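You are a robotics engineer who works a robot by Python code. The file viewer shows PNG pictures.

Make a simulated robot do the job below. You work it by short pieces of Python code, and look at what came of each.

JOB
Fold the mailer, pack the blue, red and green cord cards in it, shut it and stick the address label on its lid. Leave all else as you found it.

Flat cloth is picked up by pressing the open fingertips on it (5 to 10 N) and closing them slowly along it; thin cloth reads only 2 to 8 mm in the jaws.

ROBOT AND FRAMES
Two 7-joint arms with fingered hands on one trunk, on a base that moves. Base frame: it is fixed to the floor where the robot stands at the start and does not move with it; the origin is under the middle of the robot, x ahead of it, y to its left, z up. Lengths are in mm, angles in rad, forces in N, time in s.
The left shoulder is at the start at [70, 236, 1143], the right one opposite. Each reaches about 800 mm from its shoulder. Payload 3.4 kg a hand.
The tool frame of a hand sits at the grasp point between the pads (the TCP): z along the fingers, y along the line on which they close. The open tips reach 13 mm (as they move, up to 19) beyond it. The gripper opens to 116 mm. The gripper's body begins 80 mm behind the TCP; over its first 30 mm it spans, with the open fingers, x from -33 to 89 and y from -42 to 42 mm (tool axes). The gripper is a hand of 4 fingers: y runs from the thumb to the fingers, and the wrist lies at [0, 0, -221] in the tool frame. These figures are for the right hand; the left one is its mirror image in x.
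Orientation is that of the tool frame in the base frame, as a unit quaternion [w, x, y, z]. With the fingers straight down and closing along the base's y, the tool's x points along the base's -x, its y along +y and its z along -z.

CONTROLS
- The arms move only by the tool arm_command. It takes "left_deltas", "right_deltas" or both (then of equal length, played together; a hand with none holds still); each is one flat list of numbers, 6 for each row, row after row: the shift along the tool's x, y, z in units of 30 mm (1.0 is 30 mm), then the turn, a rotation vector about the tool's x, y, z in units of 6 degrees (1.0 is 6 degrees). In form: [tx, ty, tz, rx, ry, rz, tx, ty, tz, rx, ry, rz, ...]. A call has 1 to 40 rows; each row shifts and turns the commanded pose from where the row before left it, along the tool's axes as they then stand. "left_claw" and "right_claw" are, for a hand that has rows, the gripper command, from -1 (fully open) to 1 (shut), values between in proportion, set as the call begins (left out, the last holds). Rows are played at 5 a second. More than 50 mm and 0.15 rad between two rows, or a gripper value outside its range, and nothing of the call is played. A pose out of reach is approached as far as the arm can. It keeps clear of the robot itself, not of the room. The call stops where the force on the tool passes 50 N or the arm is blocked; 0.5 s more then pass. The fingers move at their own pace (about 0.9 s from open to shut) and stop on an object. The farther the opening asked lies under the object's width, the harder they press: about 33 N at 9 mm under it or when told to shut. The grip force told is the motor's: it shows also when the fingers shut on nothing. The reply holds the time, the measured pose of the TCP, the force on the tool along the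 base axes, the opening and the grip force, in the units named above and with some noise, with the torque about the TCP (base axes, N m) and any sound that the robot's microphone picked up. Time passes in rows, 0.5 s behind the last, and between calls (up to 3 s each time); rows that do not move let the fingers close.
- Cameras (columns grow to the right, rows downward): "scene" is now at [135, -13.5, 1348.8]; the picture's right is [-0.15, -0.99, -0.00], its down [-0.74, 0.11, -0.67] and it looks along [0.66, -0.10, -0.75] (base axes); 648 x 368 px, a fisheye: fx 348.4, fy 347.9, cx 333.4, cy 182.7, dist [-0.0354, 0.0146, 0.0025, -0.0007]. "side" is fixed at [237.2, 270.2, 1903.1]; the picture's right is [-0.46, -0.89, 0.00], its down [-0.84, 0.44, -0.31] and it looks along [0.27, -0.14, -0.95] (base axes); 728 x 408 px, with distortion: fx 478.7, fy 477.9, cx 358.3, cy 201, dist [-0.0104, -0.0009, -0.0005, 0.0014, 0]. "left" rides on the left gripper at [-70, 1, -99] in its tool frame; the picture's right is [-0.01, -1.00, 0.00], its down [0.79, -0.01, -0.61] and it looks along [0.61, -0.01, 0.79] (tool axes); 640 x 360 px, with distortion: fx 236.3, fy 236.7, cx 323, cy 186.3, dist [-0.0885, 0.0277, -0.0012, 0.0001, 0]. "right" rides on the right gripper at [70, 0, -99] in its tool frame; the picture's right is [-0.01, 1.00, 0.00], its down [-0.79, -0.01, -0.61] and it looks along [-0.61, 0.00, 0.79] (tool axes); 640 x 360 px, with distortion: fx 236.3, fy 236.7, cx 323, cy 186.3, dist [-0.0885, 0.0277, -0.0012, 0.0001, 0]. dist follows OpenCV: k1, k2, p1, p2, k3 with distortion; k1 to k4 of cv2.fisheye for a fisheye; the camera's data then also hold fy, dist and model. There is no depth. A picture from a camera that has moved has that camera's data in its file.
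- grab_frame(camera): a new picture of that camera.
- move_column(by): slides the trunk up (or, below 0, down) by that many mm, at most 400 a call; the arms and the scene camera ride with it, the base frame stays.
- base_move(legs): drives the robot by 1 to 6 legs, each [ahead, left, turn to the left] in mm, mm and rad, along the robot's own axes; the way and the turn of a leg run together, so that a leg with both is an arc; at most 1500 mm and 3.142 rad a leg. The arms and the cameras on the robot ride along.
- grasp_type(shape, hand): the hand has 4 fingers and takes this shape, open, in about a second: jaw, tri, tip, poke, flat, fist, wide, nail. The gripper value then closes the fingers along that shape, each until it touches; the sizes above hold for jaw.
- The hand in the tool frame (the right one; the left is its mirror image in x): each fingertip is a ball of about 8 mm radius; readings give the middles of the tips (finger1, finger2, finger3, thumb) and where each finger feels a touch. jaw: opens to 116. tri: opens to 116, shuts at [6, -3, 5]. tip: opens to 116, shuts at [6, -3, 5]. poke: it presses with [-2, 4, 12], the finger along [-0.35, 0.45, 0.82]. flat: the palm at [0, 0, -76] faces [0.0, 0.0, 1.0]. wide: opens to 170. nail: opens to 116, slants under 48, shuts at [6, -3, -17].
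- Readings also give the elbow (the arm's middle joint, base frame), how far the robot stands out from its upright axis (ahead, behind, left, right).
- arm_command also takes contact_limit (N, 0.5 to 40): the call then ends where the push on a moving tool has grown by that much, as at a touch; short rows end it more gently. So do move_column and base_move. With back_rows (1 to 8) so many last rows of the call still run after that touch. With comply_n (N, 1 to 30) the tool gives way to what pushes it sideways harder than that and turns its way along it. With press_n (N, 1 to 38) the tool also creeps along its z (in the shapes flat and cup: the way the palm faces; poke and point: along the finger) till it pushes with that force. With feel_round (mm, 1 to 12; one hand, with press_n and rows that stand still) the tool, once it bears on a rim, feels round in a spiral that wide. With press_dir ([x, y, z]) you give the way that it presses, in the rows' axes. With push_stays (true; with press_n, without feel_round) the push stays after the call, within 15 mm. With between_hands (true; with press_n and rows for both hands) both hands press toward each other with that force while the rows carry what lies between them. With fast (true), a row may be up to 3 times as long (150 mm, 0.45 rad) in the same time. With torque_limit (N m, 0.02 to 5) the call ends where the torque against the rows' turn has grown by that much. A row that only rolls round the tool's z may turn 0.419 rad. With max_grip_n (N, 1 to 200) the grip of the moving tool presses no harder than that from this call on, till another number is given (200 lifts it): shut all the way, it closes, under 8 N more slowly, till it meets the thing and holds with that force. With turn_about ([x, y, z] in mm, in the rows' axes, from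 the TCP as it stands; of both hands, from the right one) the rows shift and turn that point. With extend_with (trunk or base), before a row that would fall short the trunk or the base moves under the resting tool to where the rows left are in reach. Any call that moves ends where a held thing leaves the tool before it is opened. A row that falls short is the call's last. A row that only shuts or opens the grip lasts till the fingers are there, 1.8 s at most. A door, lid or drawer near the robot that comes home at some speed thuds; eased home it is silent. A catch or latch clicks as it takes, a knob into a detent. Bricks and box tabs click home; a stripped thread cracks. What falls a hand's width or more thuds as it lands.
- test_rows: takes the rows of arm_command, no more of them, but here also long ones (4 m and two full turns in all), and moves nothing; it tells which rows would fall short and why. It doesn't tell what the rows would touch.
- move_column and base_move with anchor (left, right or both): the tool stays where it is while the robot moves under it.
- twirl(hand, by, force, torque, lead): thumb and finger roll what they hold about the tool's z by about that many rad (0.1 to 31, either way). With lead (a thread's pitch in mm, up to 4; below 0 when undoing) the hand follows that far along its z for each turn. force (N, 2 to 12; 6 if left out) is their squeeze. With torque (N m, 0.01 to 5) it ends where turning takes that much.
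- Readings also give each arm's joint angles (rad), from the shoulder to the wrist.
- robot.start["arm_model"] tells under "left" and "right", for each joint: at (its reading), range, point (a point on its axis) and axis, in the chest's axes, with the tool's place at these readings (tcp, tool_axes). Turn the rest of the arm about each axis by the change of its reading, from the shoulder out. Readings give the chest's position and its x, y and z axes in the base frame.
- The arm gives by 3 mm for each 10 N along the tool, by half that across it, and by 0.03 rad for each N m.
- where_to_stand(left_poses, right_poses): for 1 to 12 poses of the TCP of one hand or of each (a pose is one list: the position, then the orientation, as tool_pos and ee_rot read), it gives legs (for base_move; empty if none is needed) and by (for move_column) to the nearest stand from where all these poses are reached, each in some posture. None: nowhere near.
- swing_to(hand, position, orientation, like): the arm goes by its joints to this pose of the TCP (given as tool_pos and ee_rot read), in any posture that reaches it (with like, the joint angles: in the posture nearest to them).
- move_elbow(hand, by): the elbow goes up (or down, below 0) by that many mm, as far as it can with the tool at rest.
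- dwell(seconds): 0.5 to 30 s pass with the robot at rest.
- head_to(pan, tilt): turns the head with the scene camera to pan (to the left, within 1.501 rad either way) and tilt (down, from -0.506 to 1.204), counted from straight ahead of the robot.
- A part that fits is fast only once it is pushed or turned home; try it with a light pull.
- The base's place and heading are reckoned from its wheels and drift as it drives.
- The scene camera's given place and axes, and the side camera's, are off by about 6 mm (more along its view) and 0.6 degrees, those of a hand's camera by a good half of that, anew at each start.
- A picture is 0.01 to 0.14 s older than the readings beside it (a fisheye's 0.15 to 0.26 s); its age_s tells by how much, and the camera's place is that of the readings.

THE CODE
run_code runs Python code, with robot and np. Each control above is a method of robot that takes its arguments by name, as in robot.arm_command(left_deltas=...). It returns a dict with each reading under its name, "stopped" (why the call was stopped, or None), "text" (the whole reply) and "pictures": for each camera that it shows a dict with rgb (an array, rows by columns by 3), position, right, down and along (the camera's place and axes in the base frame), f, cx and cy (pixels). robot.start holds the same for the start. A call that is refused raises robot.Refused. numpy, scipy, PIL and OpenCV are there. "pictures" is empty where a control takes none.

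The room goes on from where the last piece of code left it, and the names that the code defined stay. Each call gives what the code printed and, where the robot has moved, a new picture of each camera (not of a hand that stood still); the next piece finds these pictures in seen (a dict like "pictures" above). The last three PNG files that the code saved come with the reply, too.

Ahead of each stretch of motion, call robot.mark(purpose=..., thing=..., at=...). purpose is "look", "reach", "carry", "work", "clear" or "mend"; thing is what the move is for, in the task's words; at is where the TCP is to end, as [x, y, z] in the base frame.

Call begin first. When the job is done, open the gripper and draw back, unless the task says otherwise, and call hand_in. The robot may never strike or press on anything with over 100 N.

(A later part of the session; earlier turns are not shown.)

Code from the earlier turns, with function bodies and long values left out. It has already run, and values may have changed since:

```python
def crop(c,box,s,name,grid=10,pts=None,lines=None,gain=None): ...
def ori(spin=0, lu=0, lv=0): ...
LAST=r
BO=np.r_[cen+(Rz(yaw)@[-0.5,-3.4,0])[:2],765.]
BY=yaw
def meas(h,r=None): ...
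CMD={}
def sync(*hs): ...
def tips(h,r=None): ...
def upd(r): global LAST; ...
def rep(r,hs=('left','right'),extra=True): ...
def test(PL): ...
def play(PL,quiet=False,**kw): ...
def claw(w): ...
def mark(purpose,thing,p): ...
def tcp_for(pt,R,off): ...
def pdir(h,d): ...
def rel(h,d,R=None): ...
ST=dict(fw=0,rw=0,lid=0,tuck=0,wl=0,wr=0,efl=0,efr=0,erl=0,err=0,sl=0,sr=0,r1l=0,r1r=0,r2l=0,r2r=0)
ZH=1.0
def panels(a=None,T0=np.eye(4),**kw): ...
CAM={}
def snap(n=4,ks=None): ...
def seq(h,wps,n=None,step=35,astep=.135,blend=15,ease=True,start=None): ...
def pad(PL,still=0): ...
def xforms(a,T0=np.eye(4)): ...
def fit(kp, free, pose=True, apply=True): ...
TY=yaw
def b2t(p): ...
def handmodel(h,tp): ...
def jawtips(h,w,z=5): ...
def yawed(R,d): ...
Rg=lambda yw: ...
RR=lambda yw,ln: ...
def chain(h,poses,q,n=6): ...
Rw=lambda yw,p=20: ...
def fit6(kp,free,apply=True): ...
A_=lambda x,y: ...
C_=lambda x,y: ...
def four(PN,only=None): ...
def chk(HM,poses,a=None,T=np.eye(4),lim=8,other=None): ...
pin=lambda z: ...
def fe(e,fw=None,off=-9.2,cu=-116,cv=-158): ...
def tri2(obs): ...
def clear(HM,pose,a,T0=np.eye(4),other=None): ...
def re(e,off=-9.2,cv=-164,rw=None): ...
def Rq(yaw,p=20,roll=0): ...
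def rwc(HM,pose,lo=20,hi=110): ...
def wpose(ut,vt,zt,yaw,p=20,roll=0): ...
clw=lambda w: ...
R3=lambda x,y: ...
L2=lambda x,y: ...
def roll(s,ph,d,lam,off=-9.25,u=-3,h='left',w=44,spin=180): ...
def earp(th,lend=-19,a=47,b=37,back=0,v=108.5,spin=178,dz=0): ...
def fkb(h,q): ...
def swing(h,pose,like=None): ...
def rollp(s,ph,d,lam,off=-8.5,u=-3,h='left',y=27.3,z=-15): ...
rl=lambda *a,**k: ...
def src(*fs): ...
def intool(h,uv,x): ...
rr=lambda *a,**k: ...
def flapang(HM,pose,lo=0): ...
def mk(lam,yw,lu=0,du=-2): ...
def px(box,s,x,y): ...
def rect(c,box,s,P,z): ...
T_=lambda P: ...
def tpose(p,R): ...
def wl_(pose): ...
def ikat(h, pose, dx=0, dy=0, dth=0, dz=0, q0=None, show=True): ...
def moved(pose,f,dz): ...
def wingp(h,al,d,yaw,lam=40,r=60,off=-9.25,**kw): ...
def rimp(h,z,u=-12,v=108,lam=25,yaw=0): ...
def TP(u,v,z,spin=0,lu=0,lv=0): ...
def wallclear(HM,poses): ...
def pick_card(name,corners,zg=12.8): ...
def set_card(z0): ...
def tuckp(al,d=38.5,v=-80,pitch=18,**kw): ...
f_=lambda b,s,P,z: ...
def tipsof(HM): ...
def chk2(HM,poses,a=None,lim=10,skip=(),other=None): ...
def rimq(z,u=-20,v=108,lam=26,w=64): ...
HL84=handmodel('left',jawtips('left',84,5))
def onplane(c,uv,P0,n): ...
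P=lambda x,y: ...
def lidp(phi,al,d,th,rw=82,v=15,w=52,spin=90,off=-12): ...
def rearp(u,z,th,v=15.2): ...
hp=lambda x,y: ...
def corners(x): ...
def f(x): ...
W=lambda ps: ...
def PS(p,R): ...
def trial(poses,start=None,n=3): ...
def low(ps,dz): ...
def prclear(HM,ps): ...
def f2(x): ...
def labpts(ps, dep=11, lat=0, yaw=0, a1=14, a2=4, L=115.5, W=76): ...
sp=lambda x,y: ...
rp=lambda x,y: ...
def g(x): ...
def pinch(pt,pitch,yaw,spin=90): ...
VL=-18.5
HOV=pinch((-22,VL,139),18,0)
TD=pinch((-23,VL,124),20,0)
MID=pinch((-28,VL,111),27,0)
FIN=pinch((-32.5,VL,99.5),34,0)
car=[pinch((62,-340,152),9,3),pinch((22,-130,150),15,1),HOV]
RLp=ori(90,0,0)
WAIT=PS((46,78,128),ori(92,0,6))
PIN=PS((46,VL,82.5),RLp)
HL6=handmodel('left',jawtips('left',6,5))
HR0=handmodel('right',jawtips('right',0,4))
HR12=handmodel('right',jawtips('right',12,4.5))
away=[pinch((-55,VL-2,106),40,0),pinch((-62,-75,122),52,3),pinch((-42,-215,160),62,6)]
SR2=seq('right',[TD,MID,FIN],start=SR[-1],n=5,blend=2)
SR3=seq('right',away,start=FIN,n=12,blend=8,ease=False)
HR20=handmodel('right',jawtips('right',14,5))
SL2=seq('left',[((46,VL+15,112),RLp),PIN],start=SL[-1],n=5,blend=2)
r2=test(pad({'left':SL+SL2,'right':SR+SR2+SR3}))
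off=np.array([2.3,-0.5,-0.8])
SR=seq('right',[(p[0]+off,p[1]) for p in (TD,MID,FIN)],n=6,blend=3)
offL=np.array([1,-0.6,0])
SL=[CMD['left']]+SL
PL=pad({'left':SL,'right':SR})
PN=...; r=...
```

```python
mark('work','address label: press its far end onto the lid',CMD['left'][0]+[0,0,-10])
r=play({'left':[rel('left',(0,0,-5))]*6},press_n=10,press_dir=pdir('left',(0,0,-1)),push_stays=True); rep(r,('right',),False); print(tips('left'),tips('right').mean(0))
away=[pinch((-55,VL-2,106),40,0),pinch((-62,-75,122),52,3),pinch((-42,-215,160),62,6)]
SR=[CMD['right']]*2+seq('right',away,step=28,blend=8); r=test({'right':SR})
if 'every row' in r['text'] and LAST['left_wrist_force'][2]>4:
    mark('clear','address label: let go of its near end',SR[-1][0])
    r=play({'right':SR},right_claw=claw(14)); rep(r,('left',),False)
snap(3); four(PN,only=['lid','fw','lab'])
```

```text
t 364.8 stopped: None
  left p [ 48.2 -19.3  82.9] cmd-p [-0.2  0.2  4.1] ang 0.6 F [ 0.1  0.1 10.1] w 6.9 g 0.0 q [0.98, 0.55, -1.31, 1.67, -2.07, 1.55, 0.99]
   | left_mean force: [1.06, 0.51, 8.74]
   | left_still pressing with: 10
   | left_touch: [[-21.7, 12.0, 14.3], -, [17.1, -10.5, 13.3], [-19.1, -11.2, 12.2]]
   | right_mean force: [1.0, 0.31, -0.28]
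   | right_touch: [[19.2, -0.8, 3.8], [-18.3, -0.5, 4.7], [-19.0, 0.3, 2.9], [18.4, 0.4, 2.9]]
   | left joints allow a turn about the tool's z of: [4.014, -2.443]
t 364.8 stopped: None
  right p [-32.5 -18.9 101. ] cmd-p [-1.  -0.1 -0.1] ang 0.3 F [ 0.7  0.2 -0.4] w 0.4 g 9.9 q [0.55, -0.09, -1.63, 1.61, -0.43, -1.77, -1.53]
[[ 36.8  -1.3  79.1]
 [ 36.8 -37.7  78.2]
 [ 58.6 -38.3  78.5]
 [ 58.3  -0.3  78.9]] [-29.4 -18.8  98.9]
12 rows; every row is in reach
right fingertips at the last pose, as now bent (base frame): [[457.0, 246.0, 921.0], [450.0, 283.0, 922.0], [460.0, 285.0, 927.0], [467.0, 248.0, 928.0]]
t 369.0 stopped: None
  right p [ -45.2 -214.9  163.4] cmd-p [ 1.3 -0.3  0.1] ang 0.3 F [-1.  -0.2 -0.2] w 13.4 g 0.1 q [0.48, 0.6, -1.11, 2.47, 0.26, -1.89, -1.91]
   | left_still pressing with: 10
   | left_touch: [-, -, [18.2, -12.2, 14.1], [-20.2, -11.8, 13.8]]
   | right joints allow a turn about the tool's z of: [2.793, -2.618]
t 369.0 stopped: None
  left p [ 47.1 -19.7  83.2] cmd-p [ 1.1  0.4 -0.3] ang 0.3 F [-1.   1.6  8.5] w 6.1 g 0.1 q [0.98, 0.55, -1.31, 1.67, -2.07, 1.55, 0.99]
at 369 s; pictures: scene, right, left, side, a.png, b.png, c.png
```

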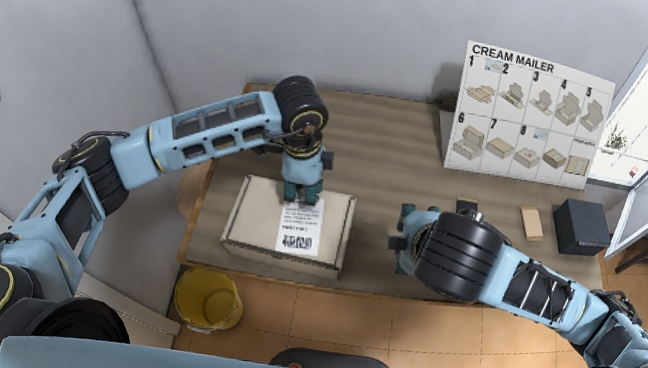

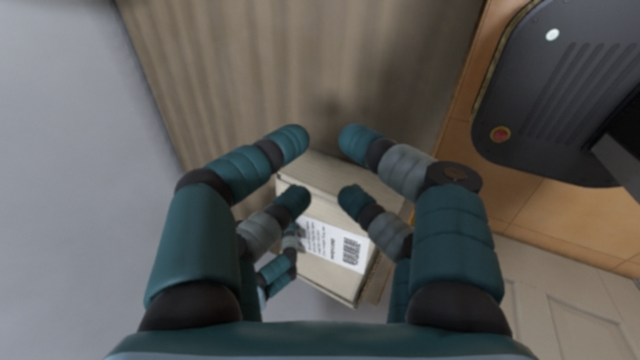

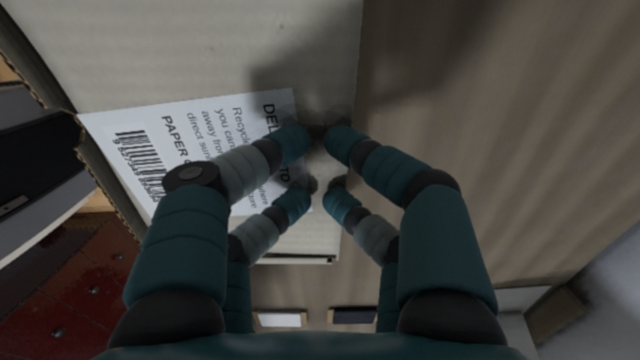

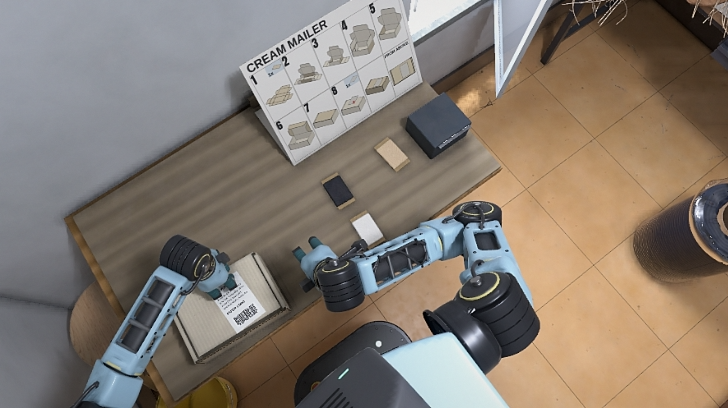

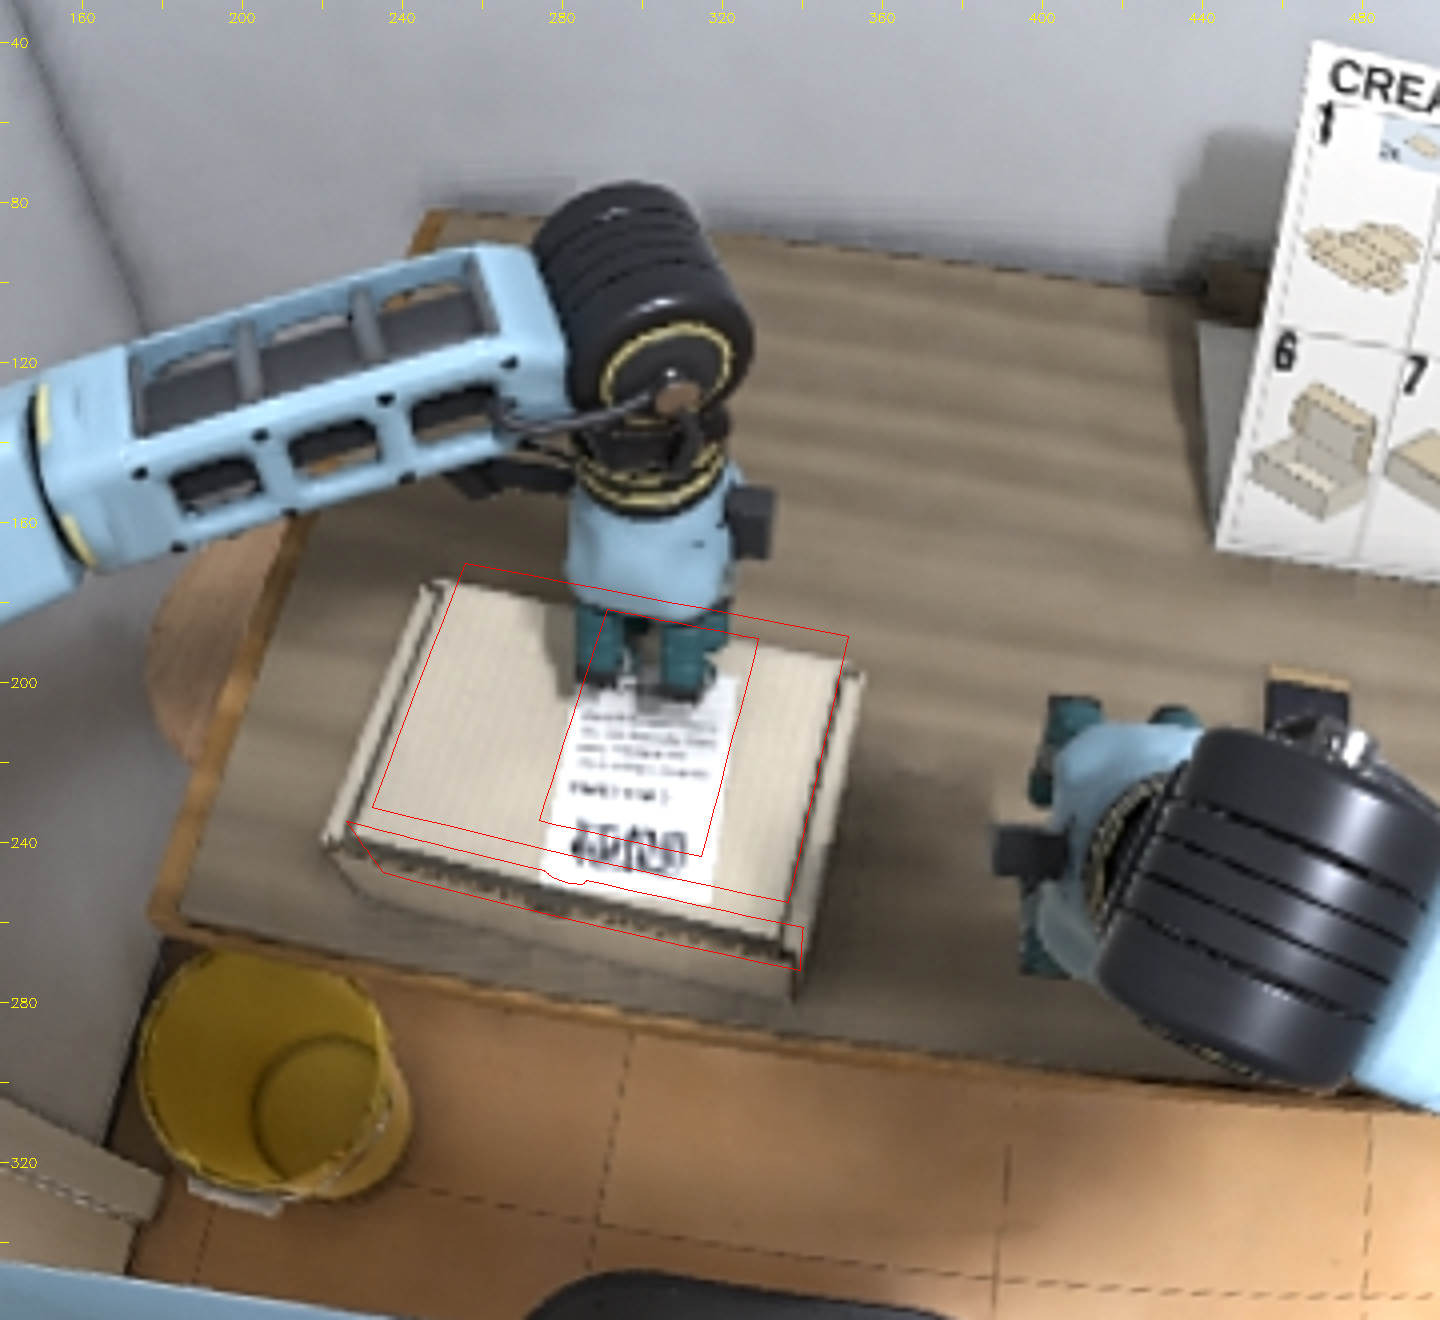

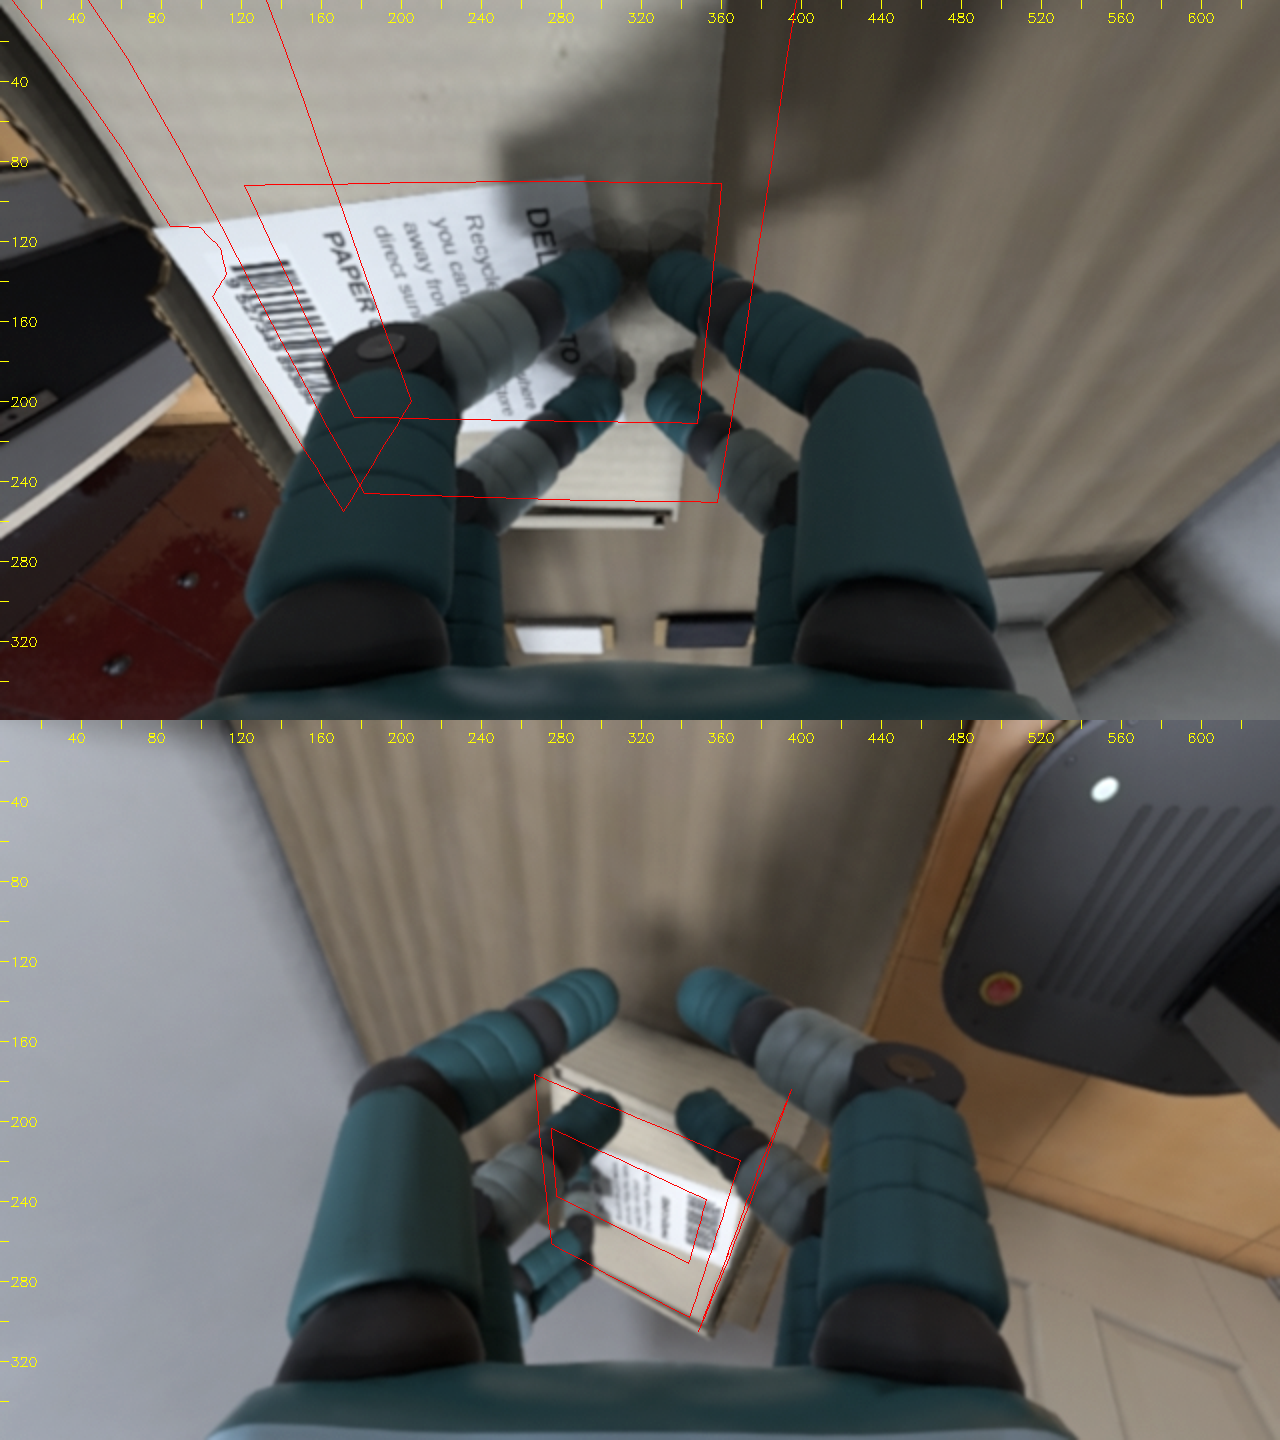

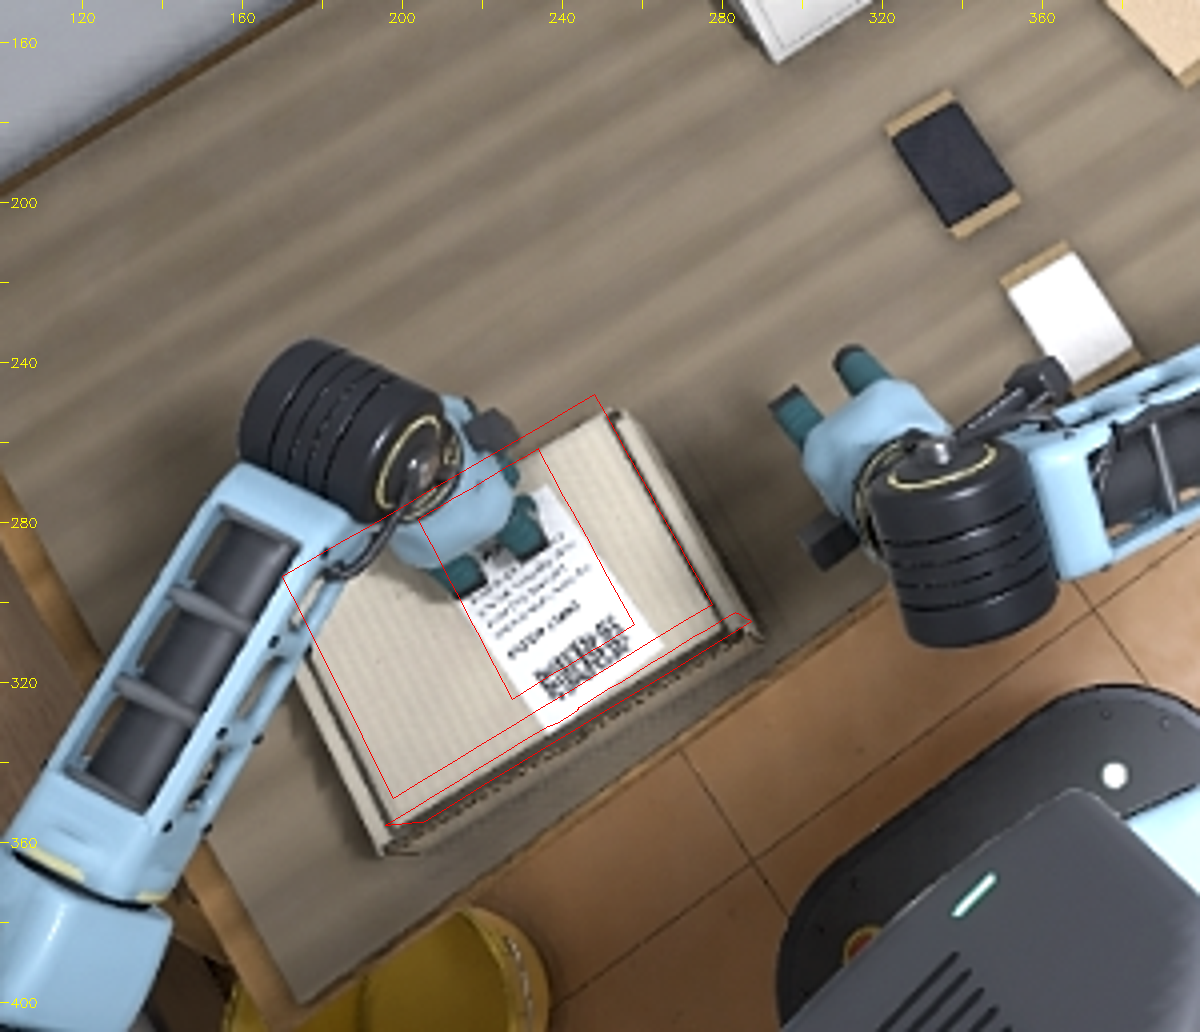

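```python
snap(6)
crop(CAM['left'],(0,40,400,290),3,'a.png',gain=(0,1.2)); crop(CAM['side'],(190,240,300,370),9,'c.png',gain=(0,1.0)); crop(CAM['right'],(265,160,405,310),7,'b.png',gain=(0,1.0))
print(r['text'])
```

```text
time_s: 369.0
left_tool_pos: [534.9, 465.7, 847.2]
left_ee_rot: [-0.002, 0.733, -0.68, 0.003]
left_wrist_force: [-1.1, 1.5, 8.5]
left_still pressing with: 10
left_torque: [0.05, -0.08, 0.02]
left_width: 6.1
left_finger_force: 0.1
left_shape: jaw
left_fingertips: [[-19.6, 11.0, 4.6], [18.4, 11.4, 4.7], [18.2, -10.5, 5.8], [-18.4, -11.6, 4.6]]
left_touch: [-, -, [18.2, -12.2, 14.1], [-20.2, -11.8, 13.8]]
left_joint angles: [0.983, 0.552, -1.306, 1.67, -2.073, 1.55, 0.991]
left_elbow: [331.4, 690.0, 1088.7]
right_tool_pos: [457.2, 264.3, 927.4]
right_ee_rot: [-0.188, 0.744, -0.622, 0.156]
right_wrist_force: [-1.0, -0.3, -0.2]
right_torque: [0.0, 0.01, -0.03]
right_width: 13.4
right_finger_force: 0.1
right_shape: jaw
right_fingertips: [[19.5, 14.7, 2.9], [-19.1, 14.6, 4.7], [-18.5, -14.9, 5.0], [17.7, -14.6, 4.6]]
right_joint angles: [0.482, 0.595, -1.107, 2.468, 0.262, -1.888, -1.906]
right_elbow: [344.2, -40.7, 1012.5]
right joints allow a turn about the tool's z of: [2.793, -2.618]
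trunk travel left (down, up): [-726.0, 214.0]
robot x, y, heading: [99.3, 300.3, 0.141]
stands out: [507.0, 263.0, 426.0, 438.0]
chest position: [101.8, 299.5, 1218.4]
chest axes: [[0.9904, 0.1385, -0.0011], [-0.1385, 0.9904, -0.0001], [0.001, 0.0003, 1.0]]
head pan, tilt: [0.15, 1.0]
at 369 s; pictures: a.png, c.png, b.png
```

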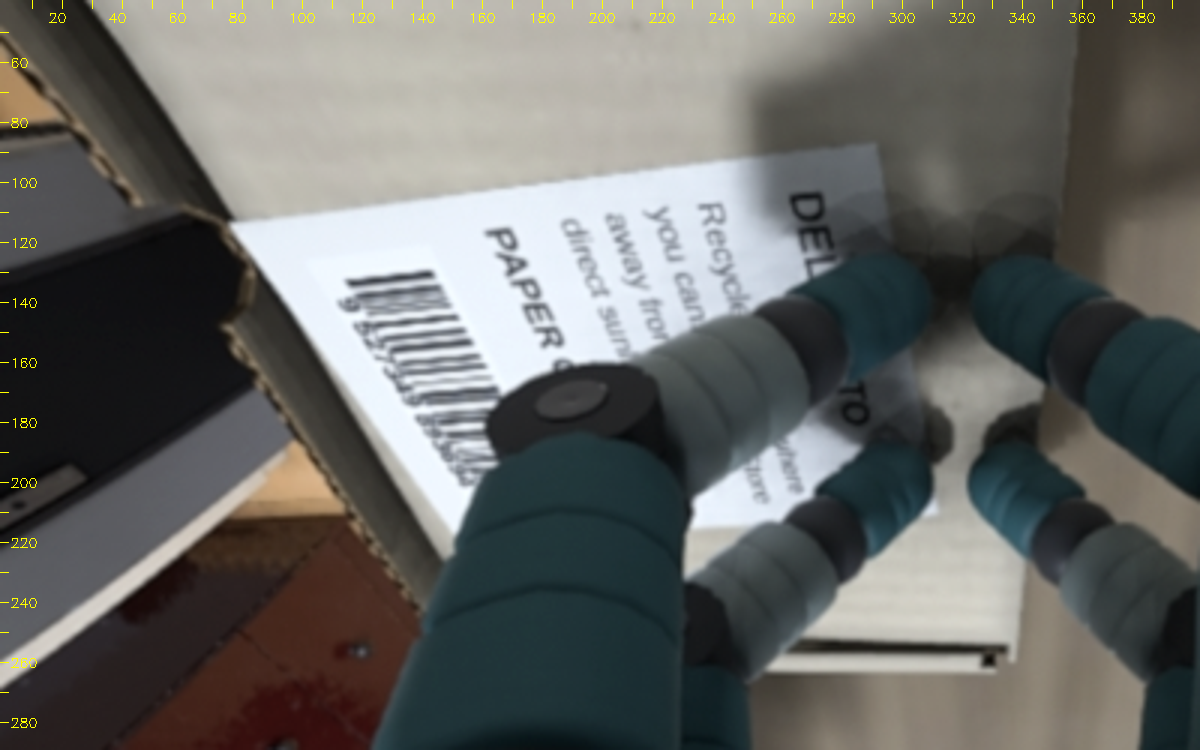

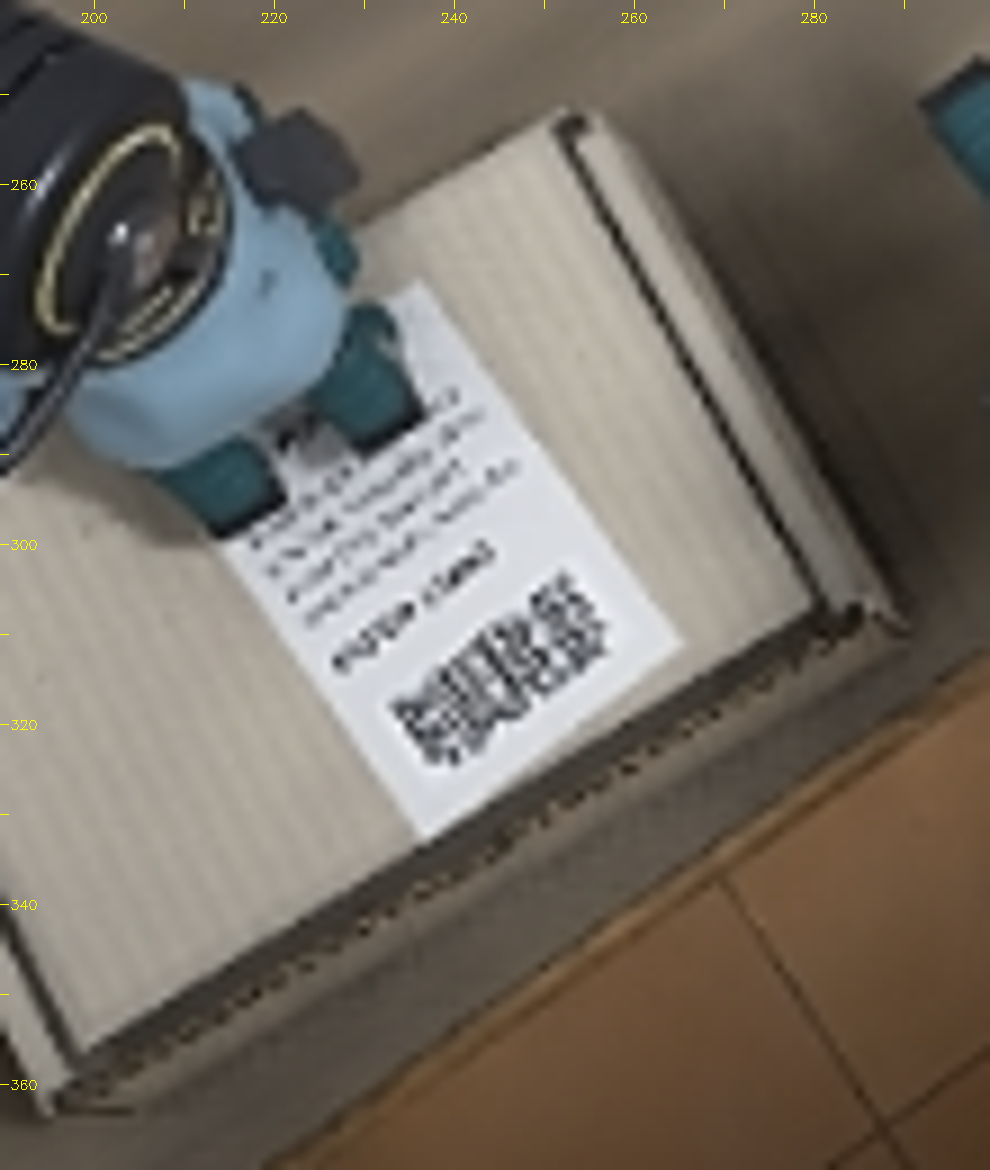

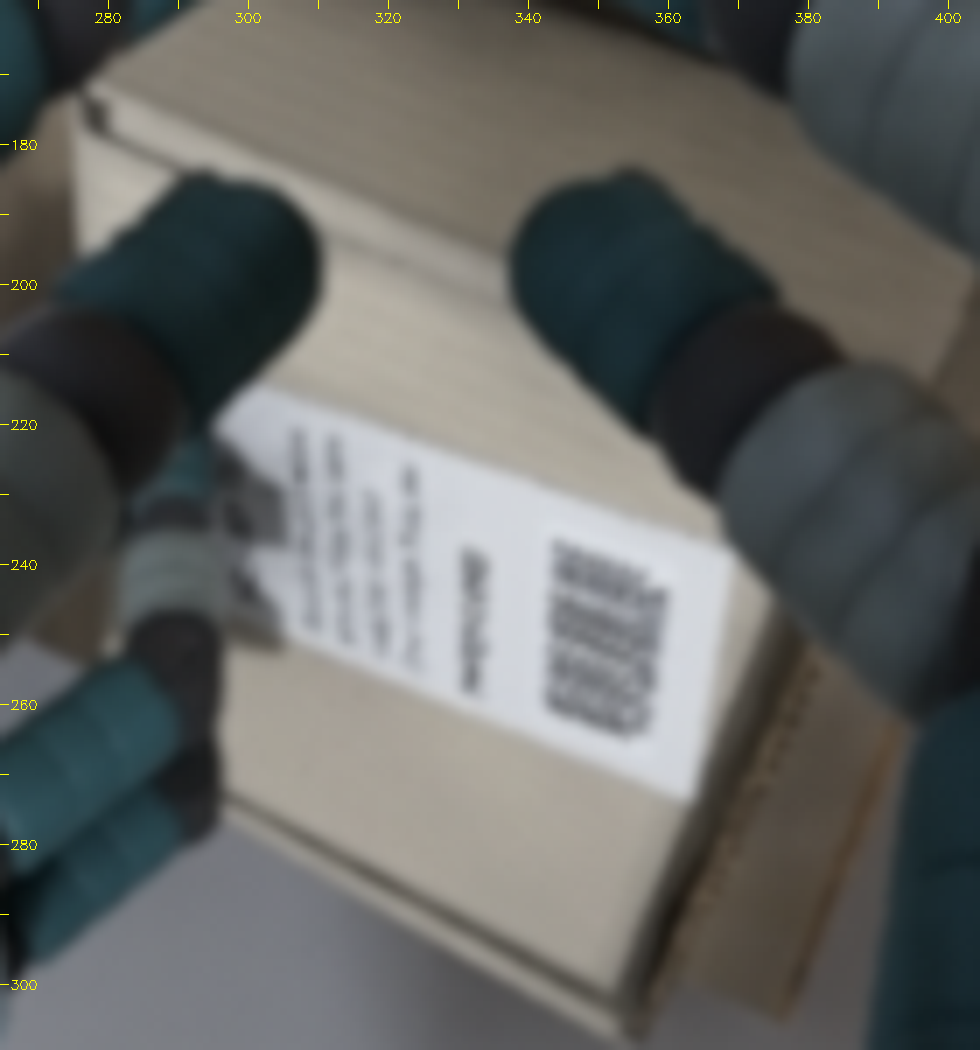

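```python
s9=lambda x,y:('side',(190+x/9-.5,240+y/9-.5)); l3=lambda x,y:('left',(x/3-.5,40+y/3-.5)); r7=lambda x,y:('right',(265+x/7-.5,160+y/7-.5))
ST.update(rw=86,lid=95)
kp=[s9(815,602)+('lid',279.5,-98.5),s9(82,1050)+('lid',279.5,98.5),s9(548,122)+('lid',140.5,-98.5),s9(905,632)+('base',-71.5,-110.5),
A_(458,582)+('lid',140.5,98.5),A_(840,662)+('lid',140.5,-98.5),A_(778,932)+('lid',279.5,-98.5),A_(352,832)+('lid',279.5,98.5),A_(797,998)+('base',-71.5,-110.5),
l3(1008,648)+('lid',140.5,-98.5),r7(612,988)+('lid',279.5,98.5),r7(76,128)+('lid',140.5,-98.5)]
x=fit(kp,[])
print(T_(BO),np.degrees(BY-TY),b2t((-71.5,-110.5,0)),b2t((-71.5,110.5,0)))
def onlid(k,uv):
    X=xforms(ST)['lid']; n=X[:3,2]; P0=(X@[200,0,ZH-1.4,1])[:3]; return onplane(CAM[k],np.array(uv),P0,n)
for nm,o in dict(FL=[s9(425,838),l3(231,223),r7(690,800)],FR=[s9(685,645),r7(737,552)],BL=[l3(876,145)],BR=[s9(418,278),l3(938,515)],lidFL=[s9(82,1050),r7(612,988)],lidFR=[s9(815,602)],lidfront=[l3(100,0),l3(235,222),l3(440,562),r7(775,600)],lidrear=[l3(1077,5),l3(1060,250),l3(1018,600)]).items():
    print(nm,[np.round(onlid(*p),1).tolist() for p in o])
print(tips('left'))
```

```text
pose [-14.    0.4  -0.6] {} res [0.2 1.5 0.7 0.8 0.3 0.7 0.2 1.9 0.5 3.1 1.8 2.2]
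[-66.7  42.    0. ] -4.7840473661077985 [-147.2  -62.1    0. ] [-128.7  158.1    0. ]
FL [[-63.1, 9.2, 68.8], [-65.7, 7.7, 68.8], [-63.0, 1.7, 68.8]]
FR [[-55.0, -66.2, 68.9], [-54.9, -72.7, 68.9]]
BL [[47.2, 21.0, 70.7]]
BR [[59.3, -51.0, 70.9], [56.4, -55.8, 70.9]]
lidFL [[-64.7, 101.9, 68.8], [-63.1, 88.9, 68.8]]
lidFR [[-62.3, -98.4, 68.8]]
lidfront [[-62.7, 39.4, 68.8], [-64.9, 7.9, 68.8], [-65.8, -76.8, 68.8], [-63.5, -65.3, 68.8]]
lidrear [[75.9, 40.7, 71.2], [76.9, 4.8, 71.2], [75.6, -83.4, 71.2]]
[[ 50.1   0.1  78.5]
 [ 50.2 -37.9  78.5]
 [ 72.1 -37.4  77.5]
 [ 72.7  -0.8  78.7]]
at 369 s; pictures: none, as the robot has not moved
```

```python
sync('left'); p,R=CMD['left']; print(p)
mark('mend','address label: slide it back square on the lid',(41.7,-19.2,83))
S=seq('left',[(p+[0,0,7.5],R),((34,-19.5,p[2]+8),R),((32,-19.5,p[2]+5),R)],n=5,blend=3)
r=play({'left':S}); sync('left'); print(tips('left'))
snap(3,['left']); crop(CAM['left'],(0,40,400,290),3,'a.png',gain=(0,1.2))
```

```text
[ 61.3 -19.4  83.2]
t 370.6 stopped: None
  left p [ 32.5 -21.1  85.3] cmd-p [-0.5  1.6  2.9] ang 0.4 F [-0.5  0.4  0.2] w 6.4 g 0.1 q [0.95, 0.61, -1.31, 1.81, -2.08, 1.56, 1.06]
   | left joints allow a turn about the tool's z of: [4.189, -2.443]
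[[ 21.3  -1.6  80.6]
 [ 21.3 -39.6  80.7]
 [ 43.2 -39.2  79.6]
 [ 43.9  -2.6  80.6]]
at 371 s; pictures: scene, left, side, a.png
```

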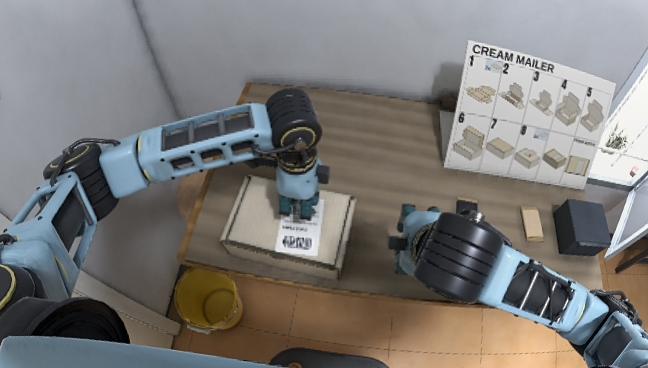

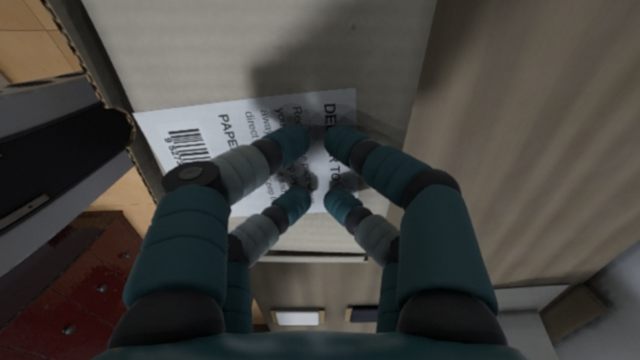

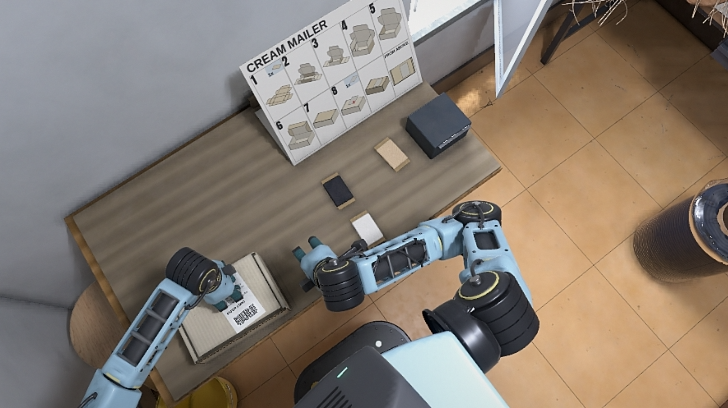

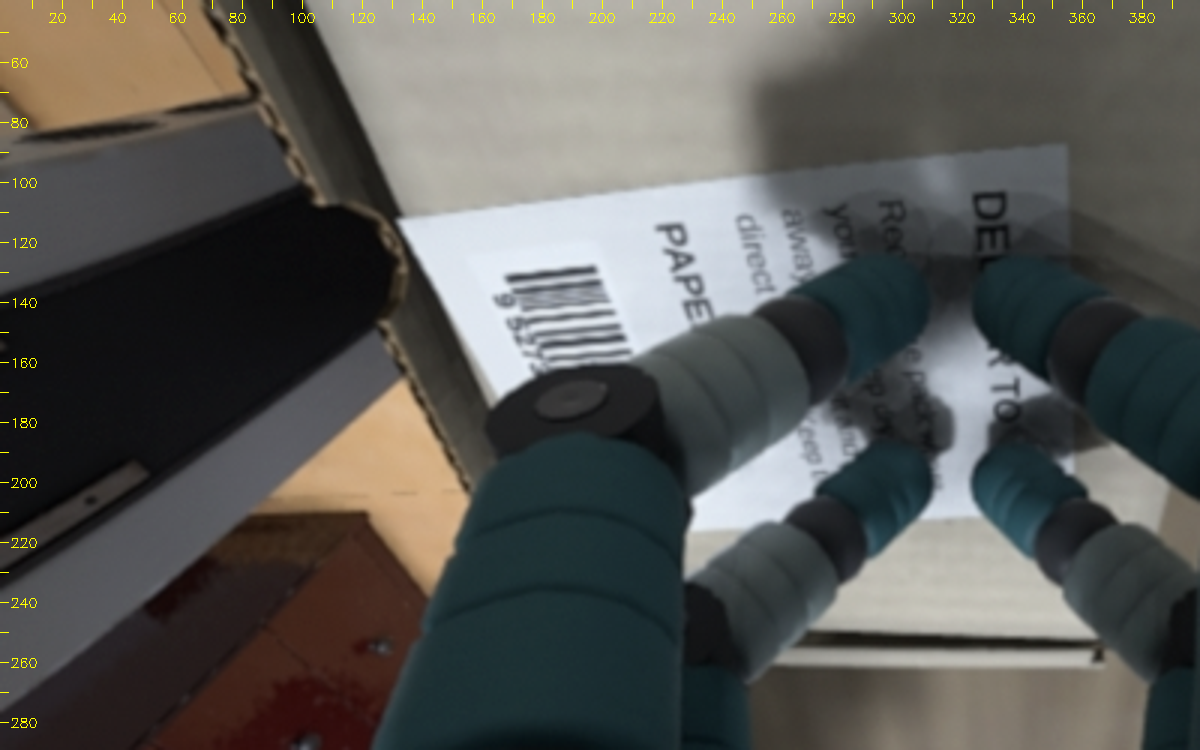

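```python
p,R=CMD['left']
S=[(p,R)]*4+[(p+np.array([10.2,0.3,0])*f,yawed(R,-6.7*f)) for f in (.15,.4,.65,.87,1,1)]
r=play({'left':S},press_n=2,press_dir=pdir('left',(0,0,-1))); print(tips('left'))
snap(3); PN['lab']=np.array([(63.7,VL+38,71),(63.7,VL-38,71),(-51.7,VL-38,69),(-51.7,VL+38,69),(63.7,VL+38,71)]); four(PN,only=['lid','fw','lab'])
```

```text
t 372.8 stopped: None
  left p [ 41.2 -19.8  83.7] cmd-p [ 1.5 -1.   1.6] ang 0.4 F [-0.6 -0.9  1.5] w 6.2 g 0.1 q [0.97, 0.59, -1.33, 1.76, -2.07, 1.55, 0.92]
   | left_touch: [-, -, -, [-13.9, -11.8, 14.2]]
   | left joints allow a turn about the tool's z of: [4.014, -2.618]
[[ 32.4   0.8  79.1]
 [ 27.9 -36.9  79.1]
 [ 50.5 -40.2  80.2]
 [ 53.7  -2.   79. ]]
at 373 s; pictures: scene, left, side, a.png, b.png, c.png
```

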